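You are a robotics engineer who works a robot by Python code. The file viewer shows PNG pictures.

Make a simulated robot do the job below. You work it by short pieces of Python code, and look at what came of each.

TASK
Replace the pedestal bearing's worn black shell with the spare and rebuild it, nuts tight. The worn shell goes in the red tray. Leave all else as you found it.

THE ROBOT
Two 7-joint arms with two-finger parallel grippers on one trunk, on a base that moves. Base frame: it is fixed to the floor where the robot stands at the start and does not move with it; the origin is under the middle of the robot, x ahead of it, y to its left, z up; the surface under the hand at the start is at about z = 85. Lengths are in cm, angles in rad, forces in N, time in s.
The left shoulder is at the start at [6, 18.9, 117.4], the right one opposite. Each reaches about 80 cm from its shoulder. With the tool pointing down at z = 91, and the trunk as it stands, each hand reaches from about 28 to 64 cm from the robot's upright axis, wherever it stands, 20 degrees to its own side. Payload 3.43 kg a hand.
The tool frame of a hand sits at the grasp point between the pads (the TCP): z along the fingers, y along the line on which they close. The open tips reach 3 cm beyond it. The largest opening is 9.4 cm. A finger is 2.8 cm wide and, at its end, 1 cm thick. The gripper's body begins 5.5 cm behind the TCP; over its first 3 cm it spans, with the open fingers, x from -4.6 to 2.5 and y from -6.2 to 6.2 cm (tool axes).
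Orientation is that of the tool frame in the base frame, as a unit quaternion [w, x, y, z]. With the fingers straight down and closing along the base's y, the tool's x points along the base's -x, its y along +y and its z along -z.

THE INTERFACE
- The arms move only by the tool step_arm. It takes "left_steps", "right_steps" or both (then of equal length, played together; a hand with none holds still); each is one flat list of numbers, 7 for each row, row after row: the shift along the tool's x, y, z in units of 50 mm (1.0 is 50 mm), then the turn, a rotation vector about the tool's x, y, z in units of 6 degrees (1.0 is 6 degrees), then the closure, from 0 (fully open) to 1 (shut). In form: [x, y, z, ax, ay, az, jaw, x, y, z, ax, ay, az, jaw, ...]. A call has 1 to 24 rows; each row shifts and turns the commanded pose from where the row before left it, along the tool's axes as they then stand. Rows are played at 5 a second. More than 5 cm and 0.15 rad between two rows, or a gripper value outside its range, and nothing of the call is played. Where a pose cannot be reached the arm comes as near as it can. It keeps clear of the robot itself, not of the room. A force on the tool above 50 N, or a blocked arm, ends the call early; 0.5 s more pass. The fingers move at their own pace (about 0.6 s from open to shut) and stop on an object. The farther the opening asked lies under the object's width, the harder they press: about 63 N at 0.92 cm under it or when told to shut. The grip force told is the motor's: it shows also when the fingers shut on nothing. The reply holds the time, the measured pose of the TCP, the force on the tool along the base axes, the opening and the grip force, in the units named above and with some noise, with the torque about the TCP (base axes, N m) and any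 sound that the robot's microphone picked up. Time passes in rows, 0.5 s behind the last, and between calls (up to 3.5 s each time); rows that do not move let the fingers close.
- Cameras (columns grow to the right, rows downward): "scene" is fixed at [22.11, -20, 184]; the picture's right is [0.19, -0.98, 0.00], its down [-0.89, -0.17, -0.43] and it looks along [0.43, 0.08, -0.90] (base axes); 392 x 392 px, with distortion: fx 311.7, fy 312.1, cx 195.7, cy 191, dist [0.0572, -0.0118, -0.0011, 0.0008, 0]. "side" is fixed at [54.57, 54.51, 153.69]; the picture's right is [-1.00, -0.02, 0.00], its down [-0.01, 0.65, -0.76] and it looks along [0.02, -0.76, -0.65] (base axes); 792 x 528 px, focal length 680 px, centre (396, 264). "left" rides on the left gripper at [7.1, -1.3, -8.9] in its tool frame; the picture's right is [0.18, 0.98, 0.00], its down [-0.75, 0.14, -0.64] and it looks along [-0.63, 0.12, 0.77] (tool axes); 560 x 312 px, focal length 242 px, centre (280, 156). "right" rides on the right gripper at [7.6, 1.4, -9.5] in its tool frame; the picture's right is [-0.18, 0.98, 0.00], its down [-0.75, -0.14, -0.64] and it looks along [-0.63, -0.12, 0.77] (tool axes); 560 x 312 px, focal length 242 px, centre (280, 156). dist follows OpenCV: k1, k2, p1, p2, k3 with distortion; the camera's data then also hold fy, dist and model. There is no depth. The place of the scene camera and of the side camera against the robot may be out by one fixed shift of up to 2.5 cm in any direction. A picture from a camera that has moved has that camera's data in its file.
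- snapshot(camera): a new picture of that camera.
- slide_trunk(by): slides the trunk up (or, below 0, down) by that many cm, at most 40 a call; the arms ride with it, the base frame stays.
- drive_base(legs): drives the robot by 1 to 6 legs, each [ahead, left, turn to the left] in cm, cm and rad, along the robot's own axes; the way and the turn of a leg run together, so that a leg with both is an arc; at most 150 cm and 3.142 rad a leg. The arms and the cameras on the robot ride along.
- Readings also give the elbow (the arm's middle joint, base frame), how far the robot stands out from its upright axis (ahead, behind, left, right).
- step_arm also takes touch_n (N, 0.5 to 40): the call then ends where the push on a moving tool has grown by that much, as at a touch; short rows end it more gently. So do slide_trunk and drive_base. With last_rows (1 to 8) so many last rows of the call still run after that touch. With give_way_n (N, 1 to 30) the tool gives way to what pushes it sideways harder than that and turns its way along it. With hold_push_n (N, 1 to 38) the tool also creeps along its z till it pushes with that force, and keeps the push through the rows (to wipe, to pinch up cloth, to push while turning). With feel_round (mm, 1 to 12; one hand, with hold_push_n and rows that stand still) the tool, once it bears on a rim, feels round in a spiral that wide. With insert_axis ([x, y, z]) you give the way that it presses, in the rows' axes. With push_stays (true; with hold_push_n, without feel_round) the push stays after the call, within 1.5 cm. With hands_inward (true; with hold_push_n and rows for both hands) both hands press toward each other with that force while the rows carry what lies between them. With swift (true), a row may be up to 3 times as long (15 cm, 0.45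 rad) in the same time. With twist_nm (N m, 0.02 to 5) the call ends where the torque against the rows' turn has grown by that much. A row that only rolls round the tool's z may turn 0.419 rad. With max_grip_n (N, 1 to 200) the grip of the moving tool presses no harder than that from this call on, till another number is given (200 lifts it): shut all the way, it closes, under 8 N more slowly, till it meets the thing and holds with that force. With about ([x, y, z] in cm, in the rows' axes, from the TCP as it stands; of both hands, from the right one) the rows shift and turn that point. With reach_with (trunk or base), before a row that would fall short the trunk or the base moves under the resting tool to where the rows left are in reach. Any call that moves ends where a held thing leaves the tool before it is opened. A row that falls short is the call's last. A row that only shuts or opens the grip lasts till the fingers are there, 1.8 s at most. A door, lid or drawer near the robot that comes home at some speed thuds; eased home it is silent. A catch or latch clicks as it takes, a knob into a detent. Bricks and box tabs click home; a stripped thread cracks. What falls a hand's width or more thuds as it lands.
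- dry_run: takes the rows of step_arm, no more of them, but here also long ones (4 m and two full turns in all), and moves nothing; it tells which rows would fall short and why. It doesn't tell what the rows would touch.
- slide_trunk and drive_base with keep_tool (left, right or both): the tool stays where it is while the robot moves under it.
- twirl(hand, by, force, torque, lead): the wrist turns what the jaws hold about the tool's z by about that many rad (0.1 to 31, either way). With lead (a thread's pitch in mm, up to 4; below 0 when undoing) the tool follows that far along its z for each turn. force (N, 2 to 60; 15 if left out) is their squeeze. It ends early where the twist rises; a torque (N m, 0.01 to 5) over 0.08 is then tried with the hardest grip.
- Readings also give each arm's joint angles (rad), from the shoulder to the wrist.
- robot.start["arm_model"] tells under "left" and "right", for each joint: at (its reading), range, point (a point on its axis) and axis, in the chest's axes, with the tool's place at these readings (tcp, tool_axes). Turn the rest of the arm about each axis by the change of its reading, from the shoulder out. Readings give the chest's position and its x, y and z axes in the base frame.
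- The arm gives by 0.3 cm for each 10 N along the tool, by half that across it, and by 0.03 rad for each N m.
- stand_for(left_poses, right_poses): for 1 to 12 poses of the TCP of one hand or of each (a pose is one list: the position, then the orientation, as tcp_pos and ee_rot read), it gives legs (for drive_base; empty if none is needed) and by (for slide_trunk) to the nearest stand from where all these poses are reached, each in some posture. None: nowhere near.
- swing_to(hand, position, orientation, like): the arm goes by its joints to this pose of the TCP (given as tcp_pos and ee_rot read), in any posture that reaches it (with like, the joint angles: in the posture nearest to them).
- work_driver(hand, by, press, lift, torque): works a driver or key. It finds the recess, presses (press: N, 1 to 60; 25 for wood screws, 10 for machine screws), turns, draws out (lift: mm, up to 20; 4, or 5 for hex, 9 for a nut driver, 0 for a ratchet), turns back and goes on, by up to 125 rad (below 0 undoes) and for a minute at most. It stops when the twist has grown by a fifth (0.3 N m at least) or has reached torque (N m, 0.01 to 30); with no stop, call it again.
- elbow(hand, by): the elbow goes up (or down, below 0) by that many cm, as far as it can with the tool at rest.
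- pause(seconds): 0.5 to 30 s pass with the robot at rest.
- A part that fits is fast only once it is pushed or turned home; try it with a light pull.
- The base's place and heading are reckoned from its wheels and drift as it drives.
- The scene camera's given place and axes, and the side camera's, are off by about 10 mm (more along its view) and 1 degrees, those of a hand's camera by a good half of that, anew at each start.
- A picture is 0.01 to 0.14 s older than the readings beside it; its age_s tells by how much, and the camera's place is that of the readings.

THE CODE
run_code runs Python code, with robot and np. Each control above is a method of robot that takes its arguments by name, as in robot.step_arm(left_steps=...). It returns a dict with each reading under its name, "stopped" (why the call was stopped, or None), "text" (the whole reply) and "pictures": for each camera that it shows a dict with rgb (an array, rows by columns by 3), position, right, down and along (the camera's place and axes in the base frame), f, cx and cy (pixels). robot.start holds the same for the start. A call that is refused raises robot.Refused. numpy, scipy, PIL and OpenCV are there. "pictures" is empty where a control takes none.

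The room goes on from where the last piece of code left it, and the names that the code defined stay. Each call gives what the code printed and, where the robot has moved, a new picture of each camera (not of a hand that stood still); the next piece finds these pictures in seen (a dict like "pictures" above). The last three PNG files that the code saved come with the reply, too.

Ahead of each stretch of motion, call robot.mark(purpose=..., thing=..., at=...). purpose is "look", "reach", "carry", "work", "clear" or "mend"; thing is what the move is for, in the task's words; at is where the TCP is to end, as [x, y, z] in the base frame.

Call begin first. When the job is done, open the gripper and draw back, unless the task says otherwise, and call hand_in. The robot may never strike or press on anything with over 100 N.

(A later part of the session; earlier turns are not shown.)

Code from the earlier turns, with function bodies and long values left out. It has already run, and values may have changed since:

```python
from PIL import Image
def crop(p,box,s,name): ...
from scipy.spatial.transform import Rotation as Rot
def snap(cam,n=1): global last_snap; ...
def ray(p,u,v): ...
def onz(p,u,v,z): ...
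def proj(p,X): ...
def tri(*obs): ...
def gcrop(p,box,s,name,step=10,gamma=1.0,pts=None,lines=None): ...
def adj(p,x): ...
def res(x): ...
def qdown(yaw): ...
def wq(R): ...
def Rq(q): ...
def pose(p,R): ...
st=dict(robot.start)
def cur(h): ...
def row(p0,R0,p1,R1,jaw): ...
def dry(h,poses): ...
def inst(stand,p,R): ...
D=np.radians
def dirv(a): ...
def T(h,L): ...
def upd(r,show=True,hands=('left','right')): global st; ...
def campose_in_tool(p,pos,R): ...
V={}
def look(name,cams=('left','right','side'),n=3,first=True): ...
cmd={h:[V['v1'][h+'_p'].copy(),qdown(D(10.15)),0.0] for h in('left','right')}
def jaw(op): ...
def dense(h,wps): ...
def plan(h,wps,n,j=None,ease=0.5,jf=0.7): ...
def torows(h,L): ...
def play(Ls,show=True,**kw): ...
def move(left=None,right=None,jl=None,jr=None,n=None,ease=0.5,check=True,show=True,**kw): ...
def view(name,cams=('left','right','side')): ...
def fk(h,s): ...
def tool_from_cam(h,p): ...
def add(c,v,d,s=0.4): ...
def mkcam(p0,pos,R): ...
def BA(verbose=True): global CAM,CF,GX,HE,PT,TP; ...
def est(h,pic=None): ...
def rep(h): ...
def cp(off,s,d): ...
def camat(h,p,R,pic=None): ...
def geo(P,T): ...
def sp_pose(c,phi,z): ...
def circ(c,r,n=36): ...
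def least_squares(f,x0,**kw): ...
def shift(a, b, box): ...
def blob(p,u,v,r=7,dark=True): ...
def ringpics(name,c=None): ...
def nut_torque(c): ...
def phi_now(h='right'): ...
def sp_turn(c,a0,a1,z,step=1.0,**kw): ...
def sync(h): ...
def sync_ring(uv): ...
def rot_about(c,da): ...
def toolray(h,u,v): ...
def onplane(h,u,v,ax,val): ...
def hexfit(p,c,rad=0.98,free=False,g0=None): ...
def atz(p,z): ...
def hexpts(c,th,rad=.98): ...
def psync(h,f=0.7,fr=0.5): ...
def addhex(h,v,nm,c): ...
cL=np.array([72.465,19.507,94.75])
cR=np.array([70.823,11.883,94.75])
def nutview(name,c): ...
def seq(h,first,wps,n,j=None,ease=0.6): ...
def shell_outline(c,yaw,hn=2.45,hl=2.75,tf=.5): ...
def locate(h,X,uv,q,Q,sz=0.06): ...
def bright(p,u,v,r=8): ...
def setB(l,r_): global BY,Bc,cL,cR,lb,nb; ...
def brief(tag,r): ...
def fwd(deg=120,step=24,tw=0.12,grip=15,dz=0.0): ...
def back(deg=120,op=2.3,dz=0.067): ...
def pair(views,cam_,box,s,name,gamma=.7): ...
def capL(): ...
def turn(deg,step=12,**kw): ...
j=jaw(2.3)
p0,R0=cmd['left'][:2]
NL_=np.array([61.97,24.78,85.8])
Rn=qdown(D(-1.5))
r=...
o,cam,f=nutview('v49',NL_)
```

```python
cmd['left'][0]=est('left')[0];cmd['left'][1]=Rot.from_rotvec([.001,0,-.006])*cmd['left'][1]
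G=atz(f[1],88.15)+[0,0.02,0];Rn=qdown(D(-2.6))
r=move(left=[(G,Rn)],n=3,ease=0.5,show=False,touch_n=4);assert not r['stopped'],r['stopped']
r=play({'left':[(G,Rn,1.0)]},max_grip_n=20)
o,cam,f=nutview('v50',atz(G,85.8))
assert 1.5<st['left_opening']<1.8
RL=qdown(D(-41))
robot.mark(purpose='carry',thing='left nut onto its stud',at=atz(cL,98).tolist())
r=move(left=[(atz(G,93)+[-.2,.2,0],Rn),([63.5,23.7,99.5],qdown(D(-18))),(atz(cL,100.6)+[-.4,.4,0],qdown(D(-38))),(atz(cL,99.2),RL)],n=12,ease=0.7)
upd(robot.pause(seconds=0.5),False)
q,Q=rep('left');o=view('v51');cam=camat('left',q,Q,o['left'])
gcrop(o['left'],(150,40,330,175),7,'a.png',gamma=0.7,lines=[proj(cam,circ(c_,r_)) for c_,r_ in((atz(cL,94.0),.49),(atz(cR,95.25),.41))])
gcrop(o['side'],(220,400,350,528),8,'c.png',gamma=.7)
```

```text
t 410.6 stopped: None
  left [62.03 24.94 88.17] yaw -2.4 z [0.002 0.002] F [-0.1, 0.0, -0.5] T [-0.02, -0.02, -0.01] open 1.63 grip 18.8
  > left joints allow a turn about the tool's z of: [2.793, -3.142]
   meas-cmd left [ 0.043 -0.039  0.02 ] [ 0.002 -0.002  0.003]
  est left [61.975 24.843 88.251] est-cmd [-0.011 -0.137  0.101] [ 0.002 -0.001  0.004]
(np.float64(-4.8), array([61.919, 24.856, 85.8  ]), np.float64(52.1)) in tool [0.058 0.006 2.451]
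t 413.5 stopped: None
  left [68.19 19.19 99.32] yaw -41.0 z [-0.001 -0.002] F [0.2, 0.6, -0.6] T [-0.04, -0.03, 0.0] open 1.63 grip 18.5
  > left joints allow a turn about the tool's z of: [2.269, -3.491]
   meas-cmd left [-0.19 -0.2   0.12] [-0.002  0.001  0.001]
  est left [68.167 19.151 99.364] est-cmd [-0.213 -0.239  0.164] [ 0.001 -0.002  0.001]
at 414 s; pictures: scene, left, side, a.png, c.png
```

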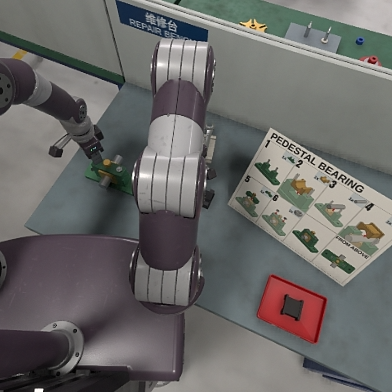

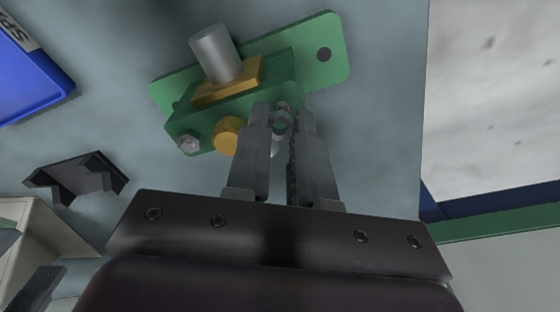

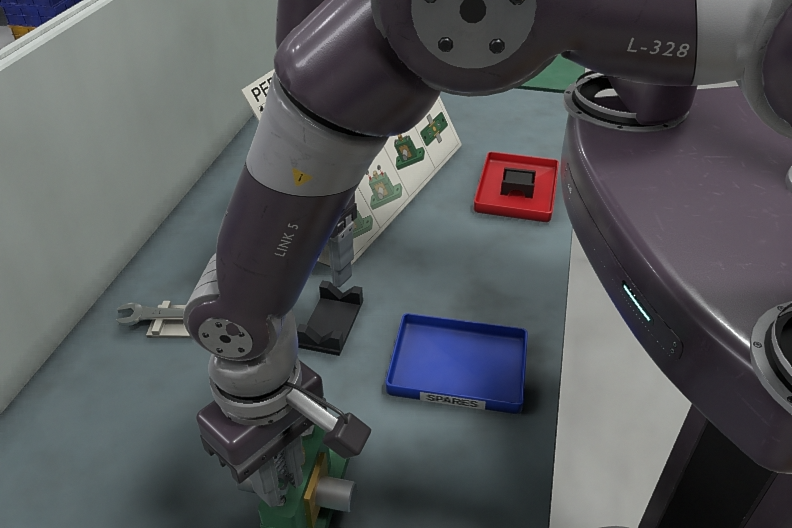

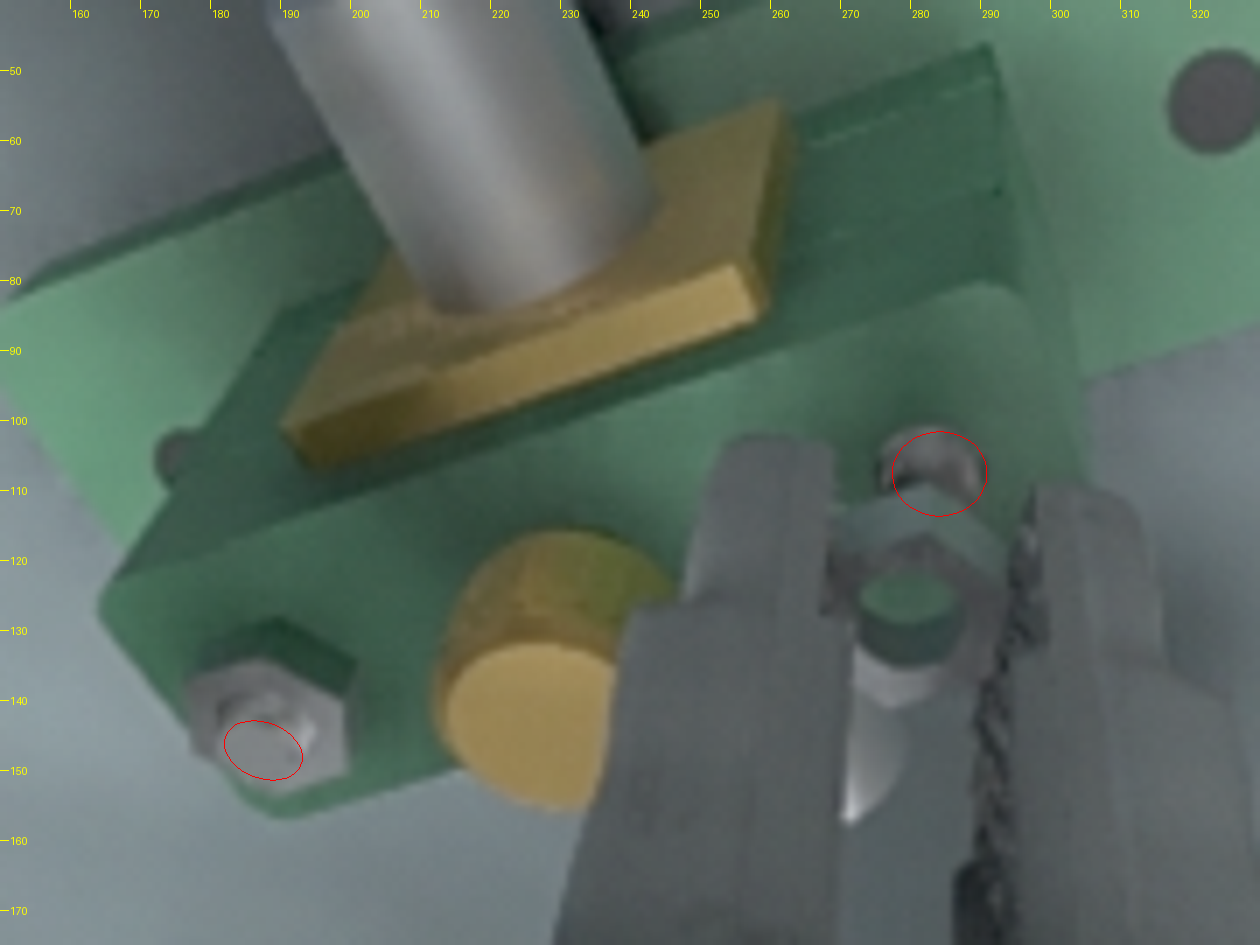

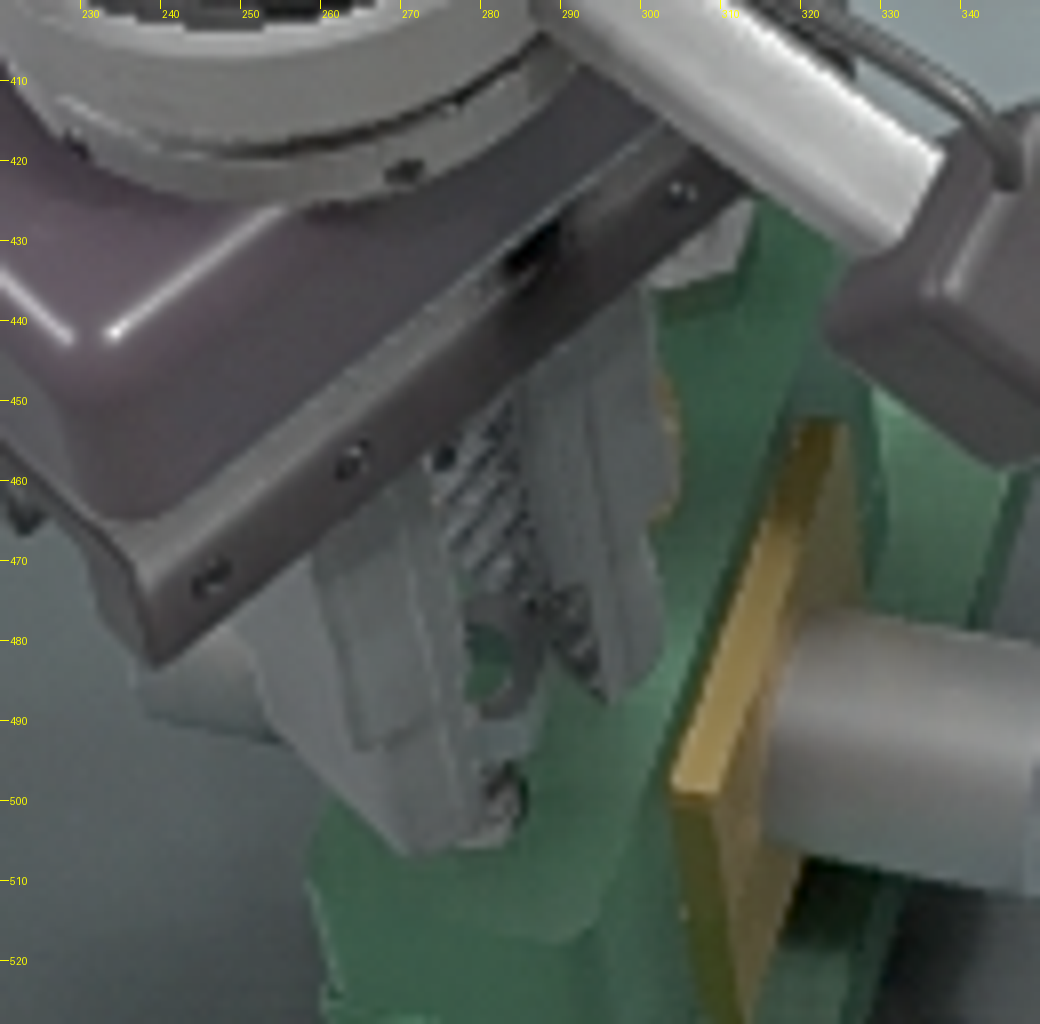

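```python
nut_t=np.array([0.06,0,2.45])
sb=onz(cam,282.9,100.6,94.0)+.49*dirv(-31);nw=q+Q.apply(nut_t+[0,0,.8]);d=sb-nw;d[2]=0;print(sb,nw,d)
cmd['left'][0]=q.copy();p0,R0=cmd['left'][:2];d=d*.9
L=[(p0+d*f+[0,0,-dz],R0,1.0) for f,dz in[(.7,.2),(1,.45),(1,.65),(1,.8),(1,.95),(1,1.1),(1,1.25),(1,1.4),(1,1.55),(1,1.7)]]
r=play({'left':L},touch_n=6)
o,cam,f=nutview('v52',atz(cL,cur('left')[0][2]-2.45));gcrop(o['side'],(220,400,350,528),8,'c.png',gamma=.7)
```

```text
[68.255 19.344 94.   ] [68.128 19.192 96.114] [0.128 0.153 0.   ]
t 416.3 stopped: stopped in row 9 (left hand): the force on the tool changed by as much as was asked; the commanded pose now lies on the row's line, as far along as the tool got
  left [68.52 19.41 98.07] yaw -41.0 z [-0.001 -0.002] F [-2.1, -2.1, 0.0] T [-0.02, 0.02, 0.01] open 1.63 grip 18.4
  > left joints allow a turn about the tool's z of: [2.269, -3.491]
  > stopped in row 9 (left hand): the force on the tool changed by as much as was asked; the commanded pose now lies on the row's line, as far along as the tool got
   meas-cmd left [0.238 0.122 0.406] [-0.002  0.001  0.001]
  est left [68.394 19.356 98.064] est-cmd [0.112 0.068 0.401] [-0.001  0.     0.001]
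(np.float64(22.6), array([68.35 , 19.368, 95.62 ]), np.float64(8.2)) in tool [ 0.042 -0.018  2.444]
at 416 s; pictures: scene, left, side, a.png, c.png
```

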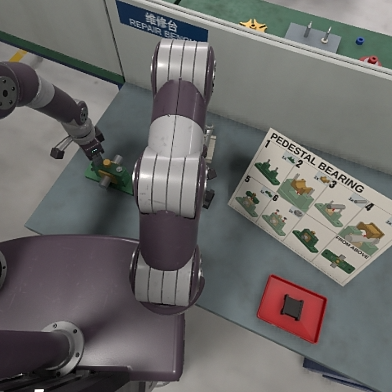

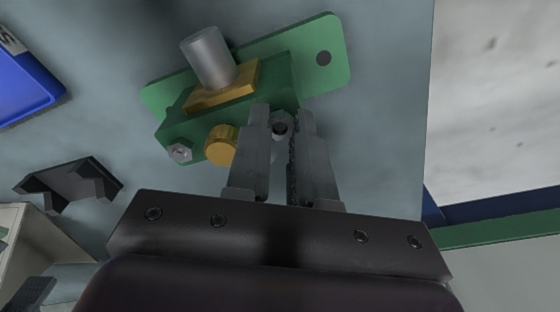

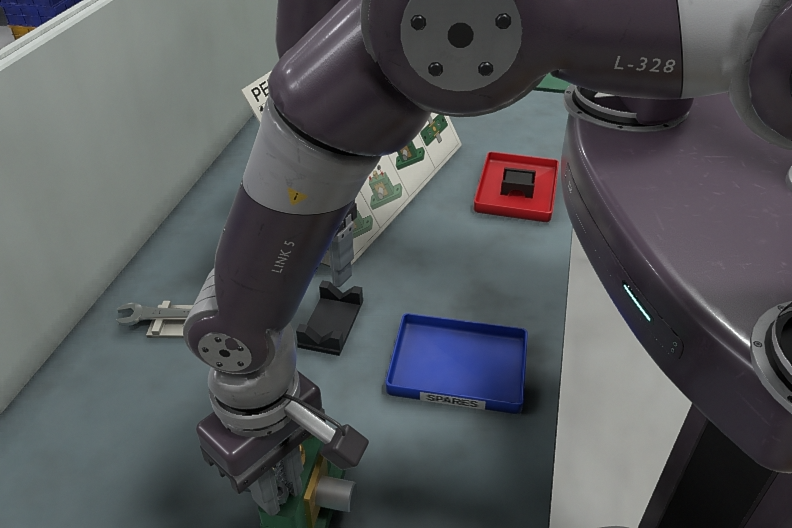

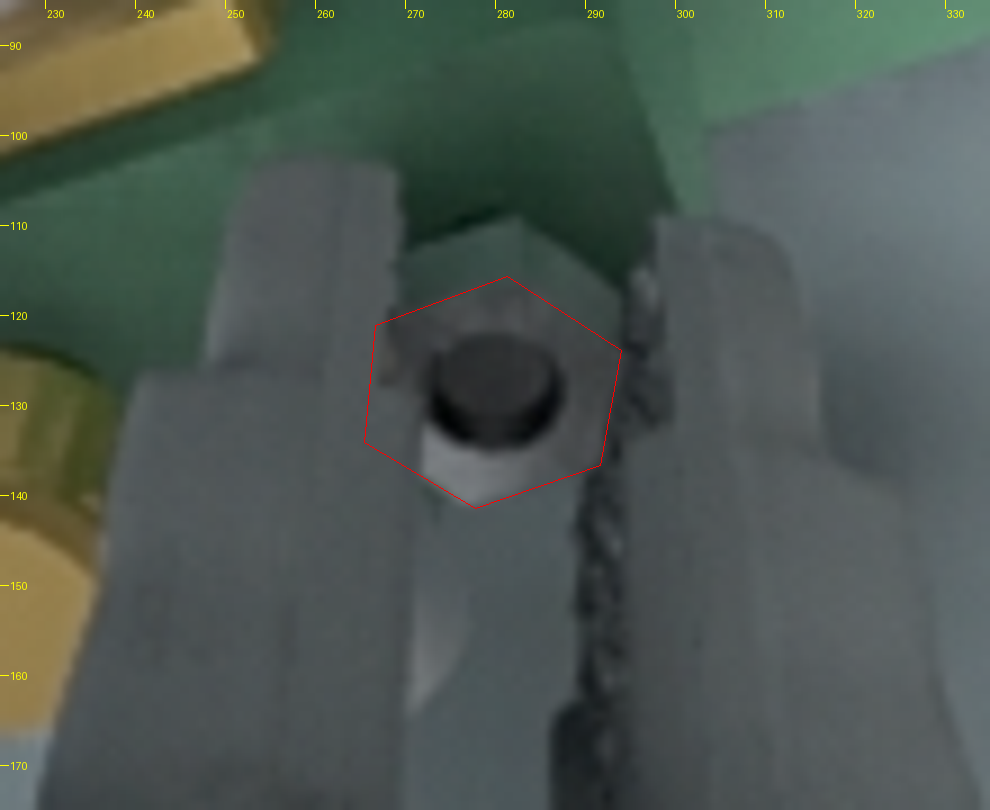

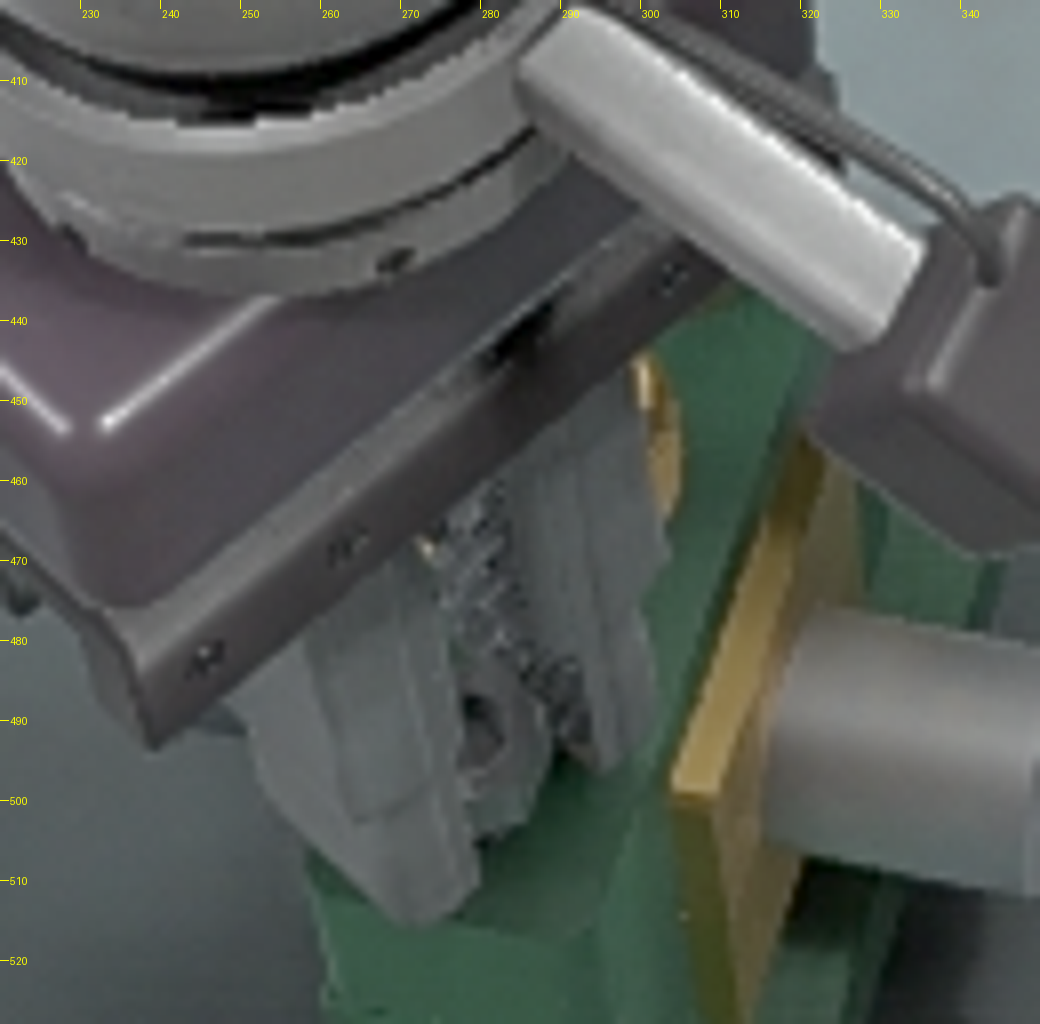

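```python
sync('left');p0,R0=cmd['left'][:2]
robot.mark(purpose='work',thing='left nut, run down by hand',at=atz(cL,97.25).tolist())
r=play({'left':[(p0+[-.05,-.02,-.12],R0,1.0)]})
nL=0
for i in range(12):
    r=fwd(step=15 if i==0 else 24,grip=18);nL+=1
    if r['stopped'] or np.linalg.norm(st['left_force'])>9:break
    r=back(dz=0.055 if st['left_tcp_pos'][2]>97.28 else 0)
    if r['stopped'] or np.linalg.norm(st['left_force'])>5:break
print(nL)
o,cam,f=nutview('v53',atz(cL,95.0));gcrop(o['side'],(220,400,350,528),8,'c.png',gamma=.7)
```

```text
t 416.8 stopped: None
  left [68.52 19.4  98.07] yaw -41.0 z [-0.001 -0.002] F [-2.3, -0.7, 4.7] T [0.02, 0.14, -0.03] open 1.63 grip 18.5
  > left joints allow a turn about the tool's z of: [2.269, -3.491]
   meas-cmd left [0.176 0.064 0.126] [-0.001  0.001 -0.   ]
fwd  [68.4  19.35 97.99] yaw 198.6 F [-5.0, -0.8, 2.9] T [-0.03, 0.06, -0.01] open 1.63 18.3 []
back [68.61 19.12 97.81] yaw 319.0 F [-1.3, 0.0, 0.2] T [0.03, -0.01, 0.0] open 2.33 0.0 []
fwd  [68.22 19.34 97.91] yaw 198.6 F [-6.1, 0.1, 0.5] T [-0.02, 0.08, 0.04] open 1.64 13.4 []
back [68.56 19.32 97.76] yaw 319.3 F [-0.4, -0.8, 0.1] T [-0.04, -0.05, 0.03] open 2.36 0.0 []
fwd  [68.33 19.3  97.86] yaw 198.8 F [-5.0, 4.0, 0.8] T [0.04, 0.17, 0.03] open 1.67 13.2 []
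back [68.64 19.31 97.8 ] yaw 319.0 F [0.2, -1.2, -0.6] T [0.0, -0.03, 0.02] open 2.26 0.1 []
fwd  [68.31 19.3  97.62] yaw 198.8 F [-5.4, 4.1, 1.3] T [0.01, 0.15, 0.03] open 1.62 17.0 []
back [68.39 19.28 97.72] yaw 319.3 F [0.1, -0.2, 0.1] T [0.02, -0.03, -0.01] open 2.35 0.0 []
fwd  [68.28 19.28 97.68] yaw 198.8 F [-4.4, -2.5, 1.1] T [-0.09, 0.11, 0.01] open 1.63 13.4 []
back [68.54 19.2  97.61] yaw 319.1 F [-0.3, 0.0, 0.3] T [0.03, -0.01, 0.01] open 2.26 0.1 []
fwd  [68.27 19.32 97.57] yaw 198.9 F [-0.8, -1.7, -0.7] T [-0.06, 0.12, 0.02] open 1.63 16.6 []
back [68.47 19.39 97.57] yaw 319.1 F [-0.2, 0.2, -0.8] T [0.0, 0.03, 0.02] open 2.32 0.2 []
fwd  [68.34 19.46 97.49] yaw 198.6 F [-1.0, 0.5, 0.6] T [0.08, 0.0, 0.01] open 1.68 13.5 []
back [68.52 19.49 97.41] yaw 319.1 F [0.8, 0.3, 1.2] T [0.03, 0.0, 0.01] open 2.23 0.0 []
fwd  [68.11 19.31 97.6 ] yaw 198.6 F [-3.9, 2.0, 0.8] T [-0.01, 0.16, 0.02] open 1.65 16.8 []
back [68.5  19.26 97.53] yaw 319.4 F [-0.4, 1.3, 0.6] T [0.0, -0.01, 0.01] open 2.35 0.1 []
fwd  [68.2  19.37 97.49] yaw 198.8 F [-3.5, 0.8, 0.8] T [-0.05, 0.22, 0.03] open 1.68 16.9 []
back [68.49 19.29 97.35] yaw 319.0 F [0.3, 0.4, -0.1] T [0.03, 0.03, 0.01] open 2.33 0.1 []
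fwd  [68.16 19.3  97.4 ] yaw 198.9 F [-5.9, -2.4, 1.2] T [-0.08, 0.07, 0.0] open 1.67 12.7 []
back [68.44 19.26 97.4 ] yaw 319.1 F [-0.6, -0.7, 0.1] T [0.0, -0.01, 0.01] open 2.26 0.0 []
fwd  [68.29 19.37 97.36] yaw 198.9 F [-3.8, 0.7, 1.0] T [-0.04, 0.15, 0.05] open 1.65 15.9 []
back [68.49 19.39 97.36] yaw 319.5 F [0.7, -0.1, -0.3] T [-0.01, -0.04, -0.02] open 2.36 0.0 []
fwd  [68.24 19.33 97.34] yaw 198.5 F [-3.6, 1.5, 0.4] T [-0.05, 0.15, 0.01] open 1.64 14.5 []
back [68.52 19.19 97.27] yaw 319.0 F [-0.4, 0.7, 0.0] T [-0.03, 0.03, -0.03] open 2.34 0.0 []
12
  est left [68.5   19.24  97.265] est-cmd [ 0.155 -0.096 -0.679] [ 0.005 -0.002  0.   ]
(np.float64(18.8), array([68.402, 19.359, 95.   ]), np.float64(31.6)) in tool [0.149 0.015 2.266]
at 472 s; pictures: scene, left, side, a.png, c.png
```

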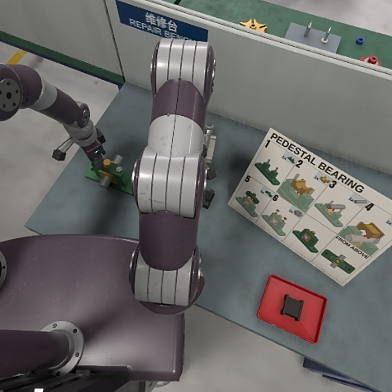

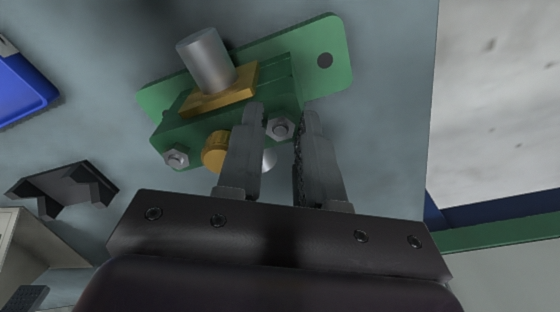

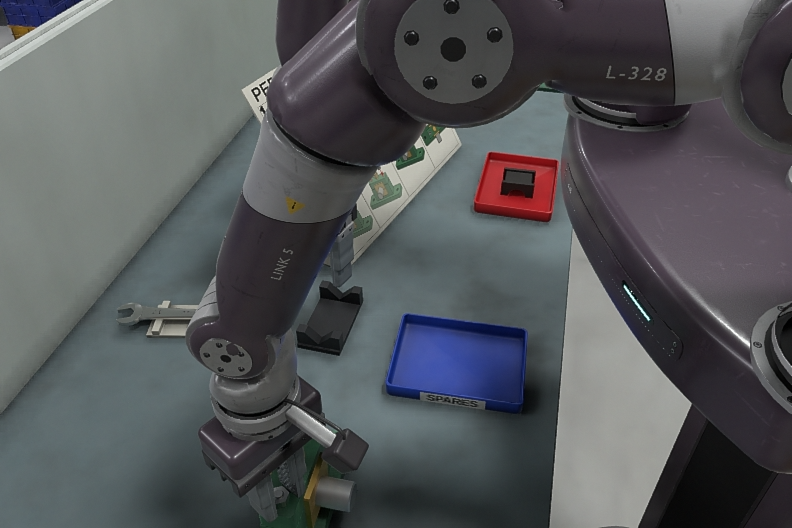

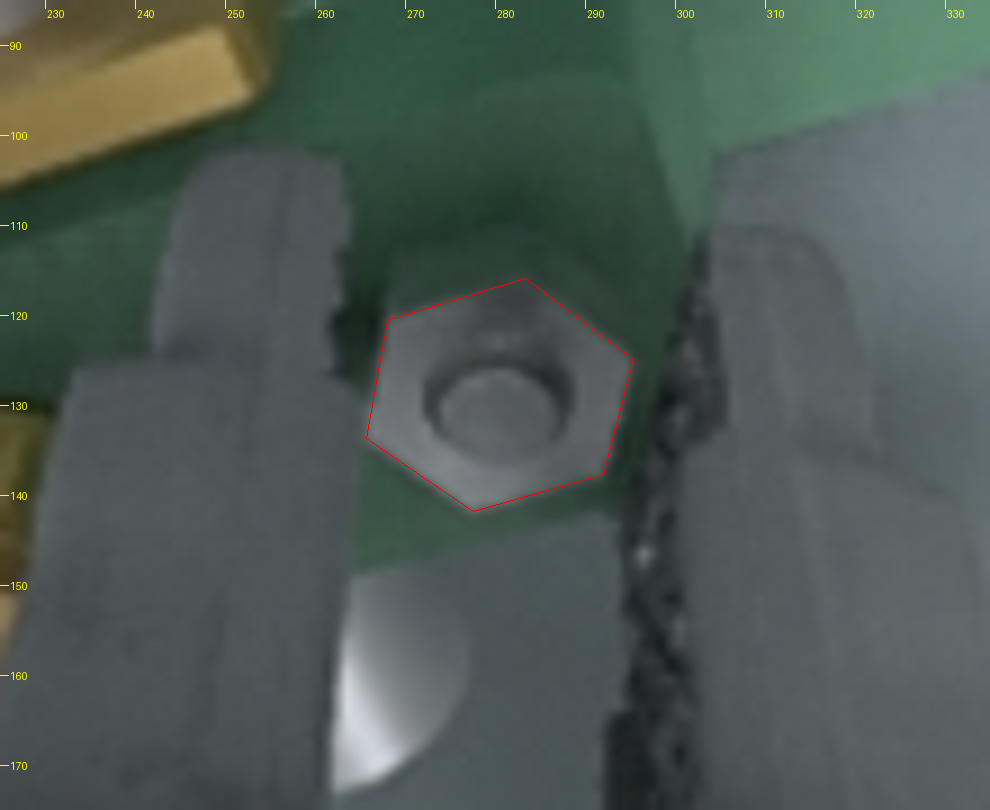

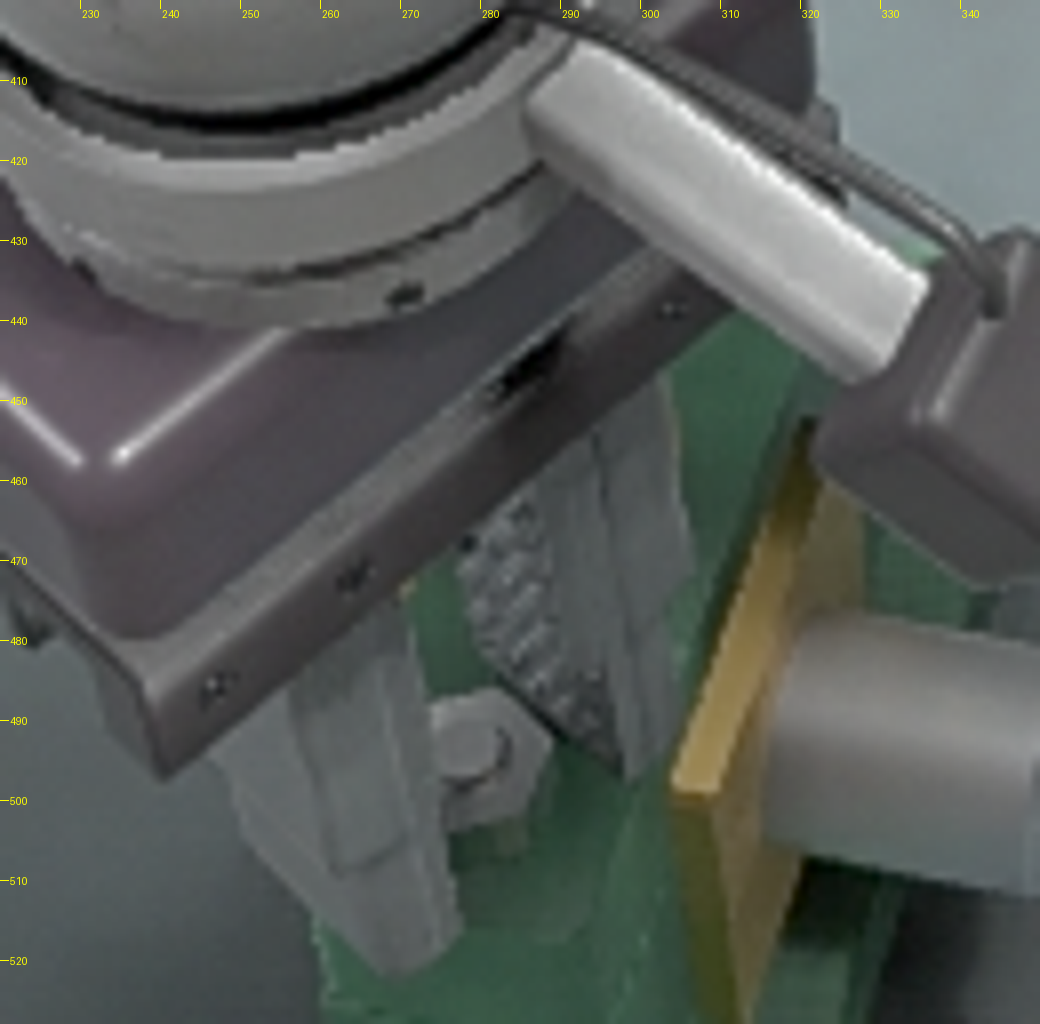

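```python
sync('left');p0,R0=cmd['left'][:2]
r=play({'left':[(p0+[-.07,.02,0],R0,cmd['left'][2])]},show=False)
for i in range(6):
    r=fwd(step=20 if i<2 else 10,tw=0.15,grip=25);nL+=1
    if r['stopped'] or np.linalg.norm(st['left_force'])>9:break
    r=back(dz=0.04 if st['left_tcp_pos'][2]>97.32 else 0)
    if r['stopped'] or np.linalg.norm(st['left_force'])>5:break
print(nL)
o,cam,f=nutview('v54',atz(cL,94.8));gcrop(o['side'],(220,400,350,528),8,'c.png',gamma=.7)
```

```text
fwd  [68.26 19.27 97.22] yaw 198.9 F [-3.1, -0.8, 0.1] T [0.0, 0.22, 0.0] open 1.64 23.2 []
back [68.33 19.31 97.28] yaw 319.1 F [-1.2, -0.6, 0.8] T [0.0, -0.01, -0.01] open 2.33 0.1 []
fwd  [68.34 19.32 97.29] yaw 198.9 F [-3.2, 0.8, -0.8] T [-0.05, 0.01, 0.0] open 1.62 22.8 []
back [68.43 19.29 97.13] yaw 319.4 F [-0.3, 0.8, 0.0] T [0.01, 0.02, 0.0] open 2.36 0.1 []
fwd  [68.36 19.29 97.24] yaw 199.0 F [-1.3, 3.3, -2.2] T [0.16, 0.04, 0.01] open 1.62 23.2 []
back [68.36 19.33 97.34] yaw 318.8 F [-0.5, 0.1, 0.8] T [-0.01, -0.01, -0.02] open 2.3 0.0 []
fwd  [68.42 19.42 97.22] yaw 315.2 F [-0.4, 1.8, 0.4] T [-0.07, -0.09, -0.05] open 1.64 24.3 ['stopped in row 3 (left hand): the torque grew by the amount asked; the commanded pose is now the measured one']
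16
  est left [68.342 19.36  97.243] est-cmd [-0.088  0.099 -0.023] [-0.005  0.004 -0.067]
(np.float64(-6.7), array([68.137, 19.151, 94.8  ]), np.float64(6.5)) in tool [-0.004 -0.289  2.443]
at 489 s; pictures: scene, left, side, a.png, c.png
```

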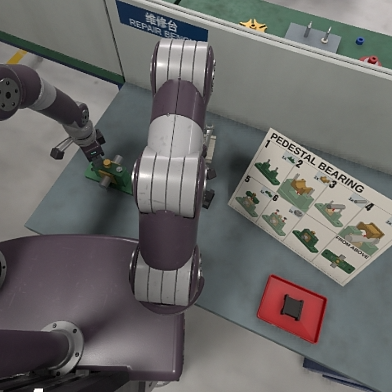

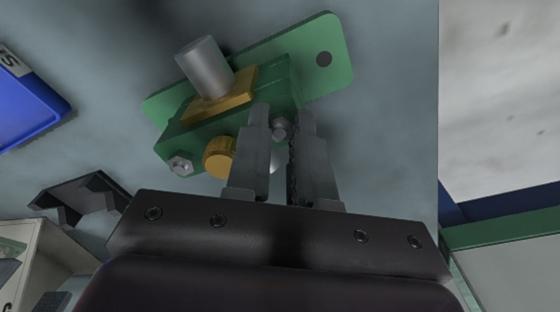

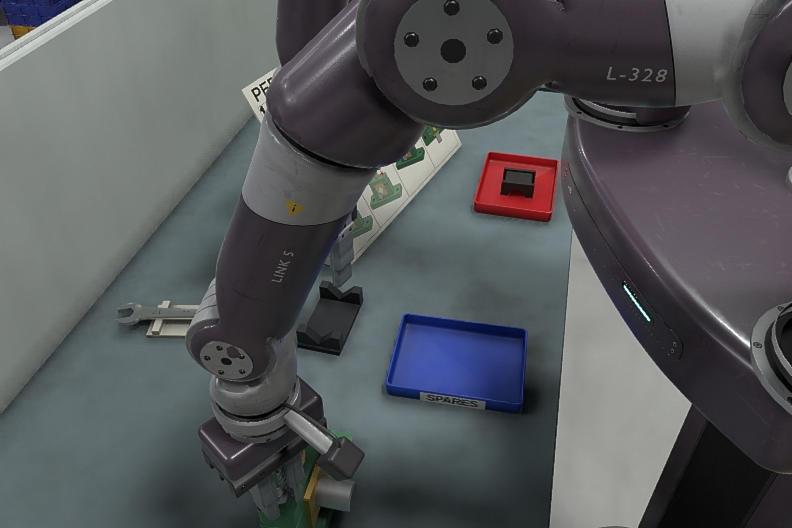

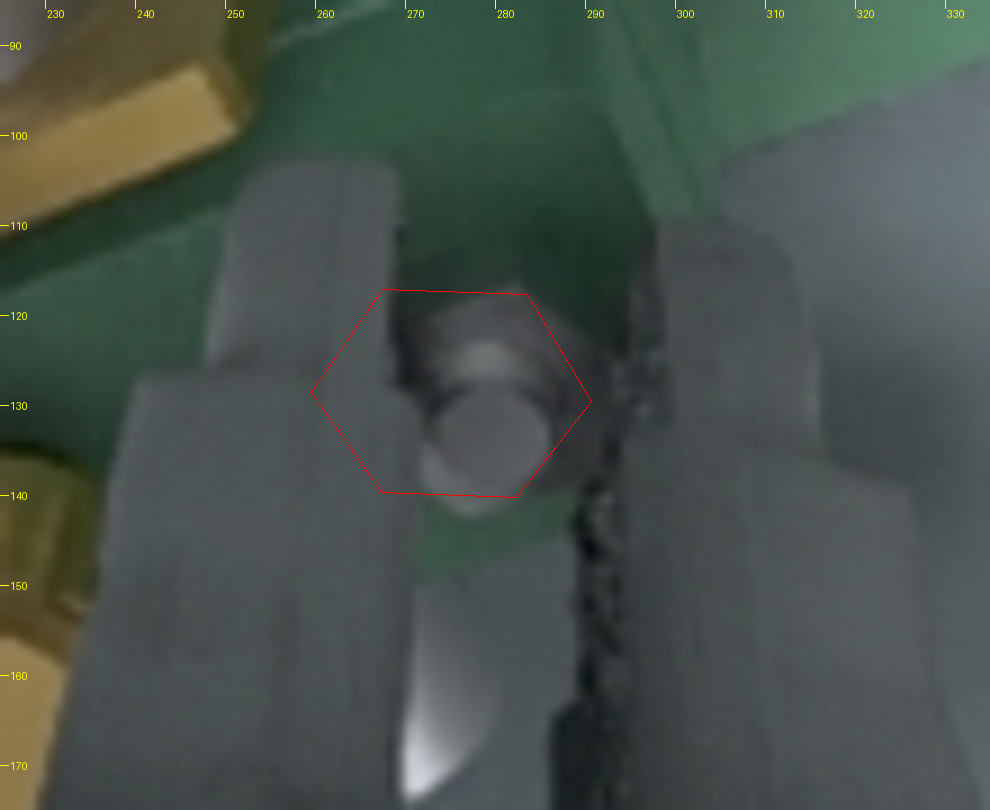

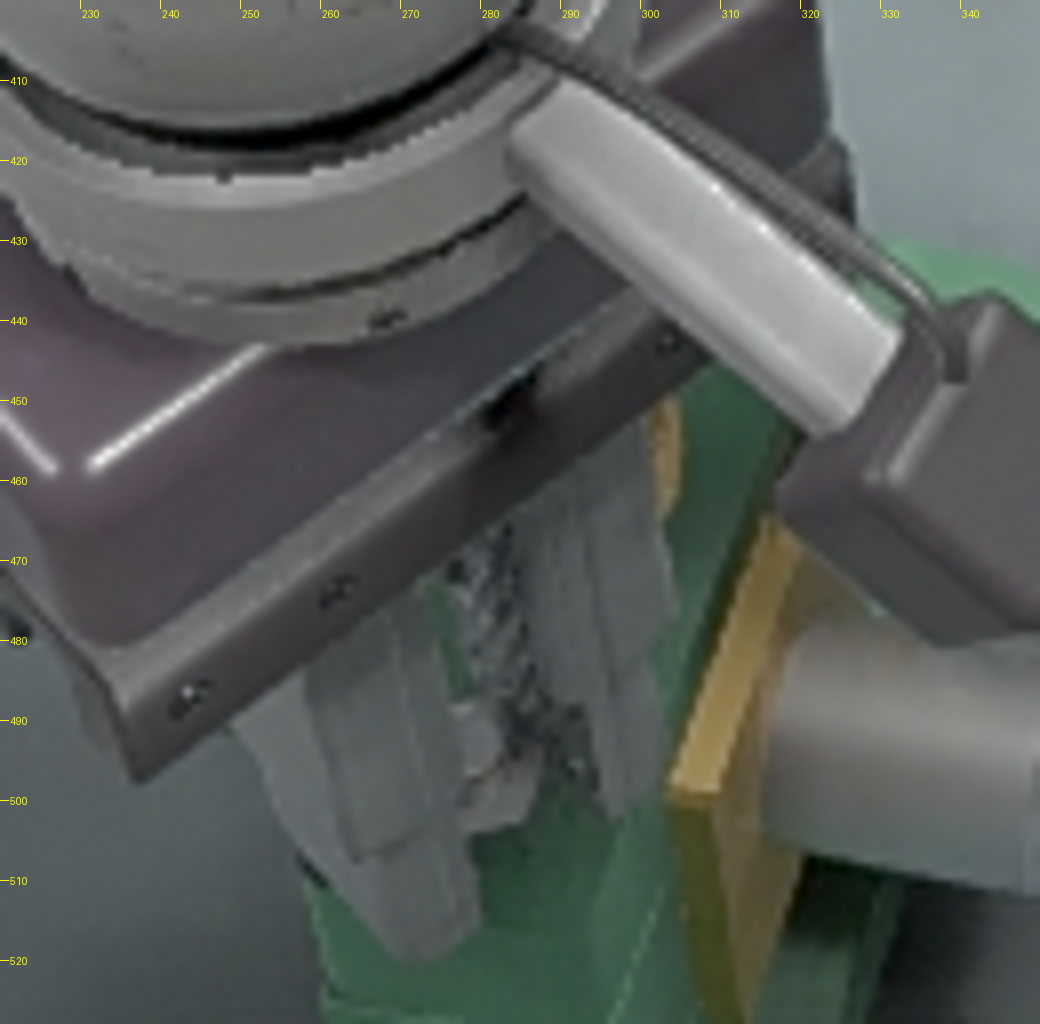

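```python
o=view('w1',('left','right','side','scene'))
print(st['left_tcp_pos'],st['left_force'],st['left_wrist_torque'],st['left_opening'],phi_now('left'))
print(capL())
Image.fromarray(o['side']['rgb']).resize((1584,1056),Image.BICUBIC).save('a.png')
Image.fromarray(o['left']['rgb']).resize((1680,936),Image.BICUBIC).save('b.png')
Image.fromarray(o['scene']['rgb']).resize((1176,1176),Image.BICUBIC).save('c.png')
```

```text
[68.42, 19.42, 97.22] [-0.4, 1.8, 0.4] [-0.07, -0.09, -0.05] 1.64 315.22730919554357
[nan nan  0.]
at 489 s; pictures: a.png, b.png, c.png
```

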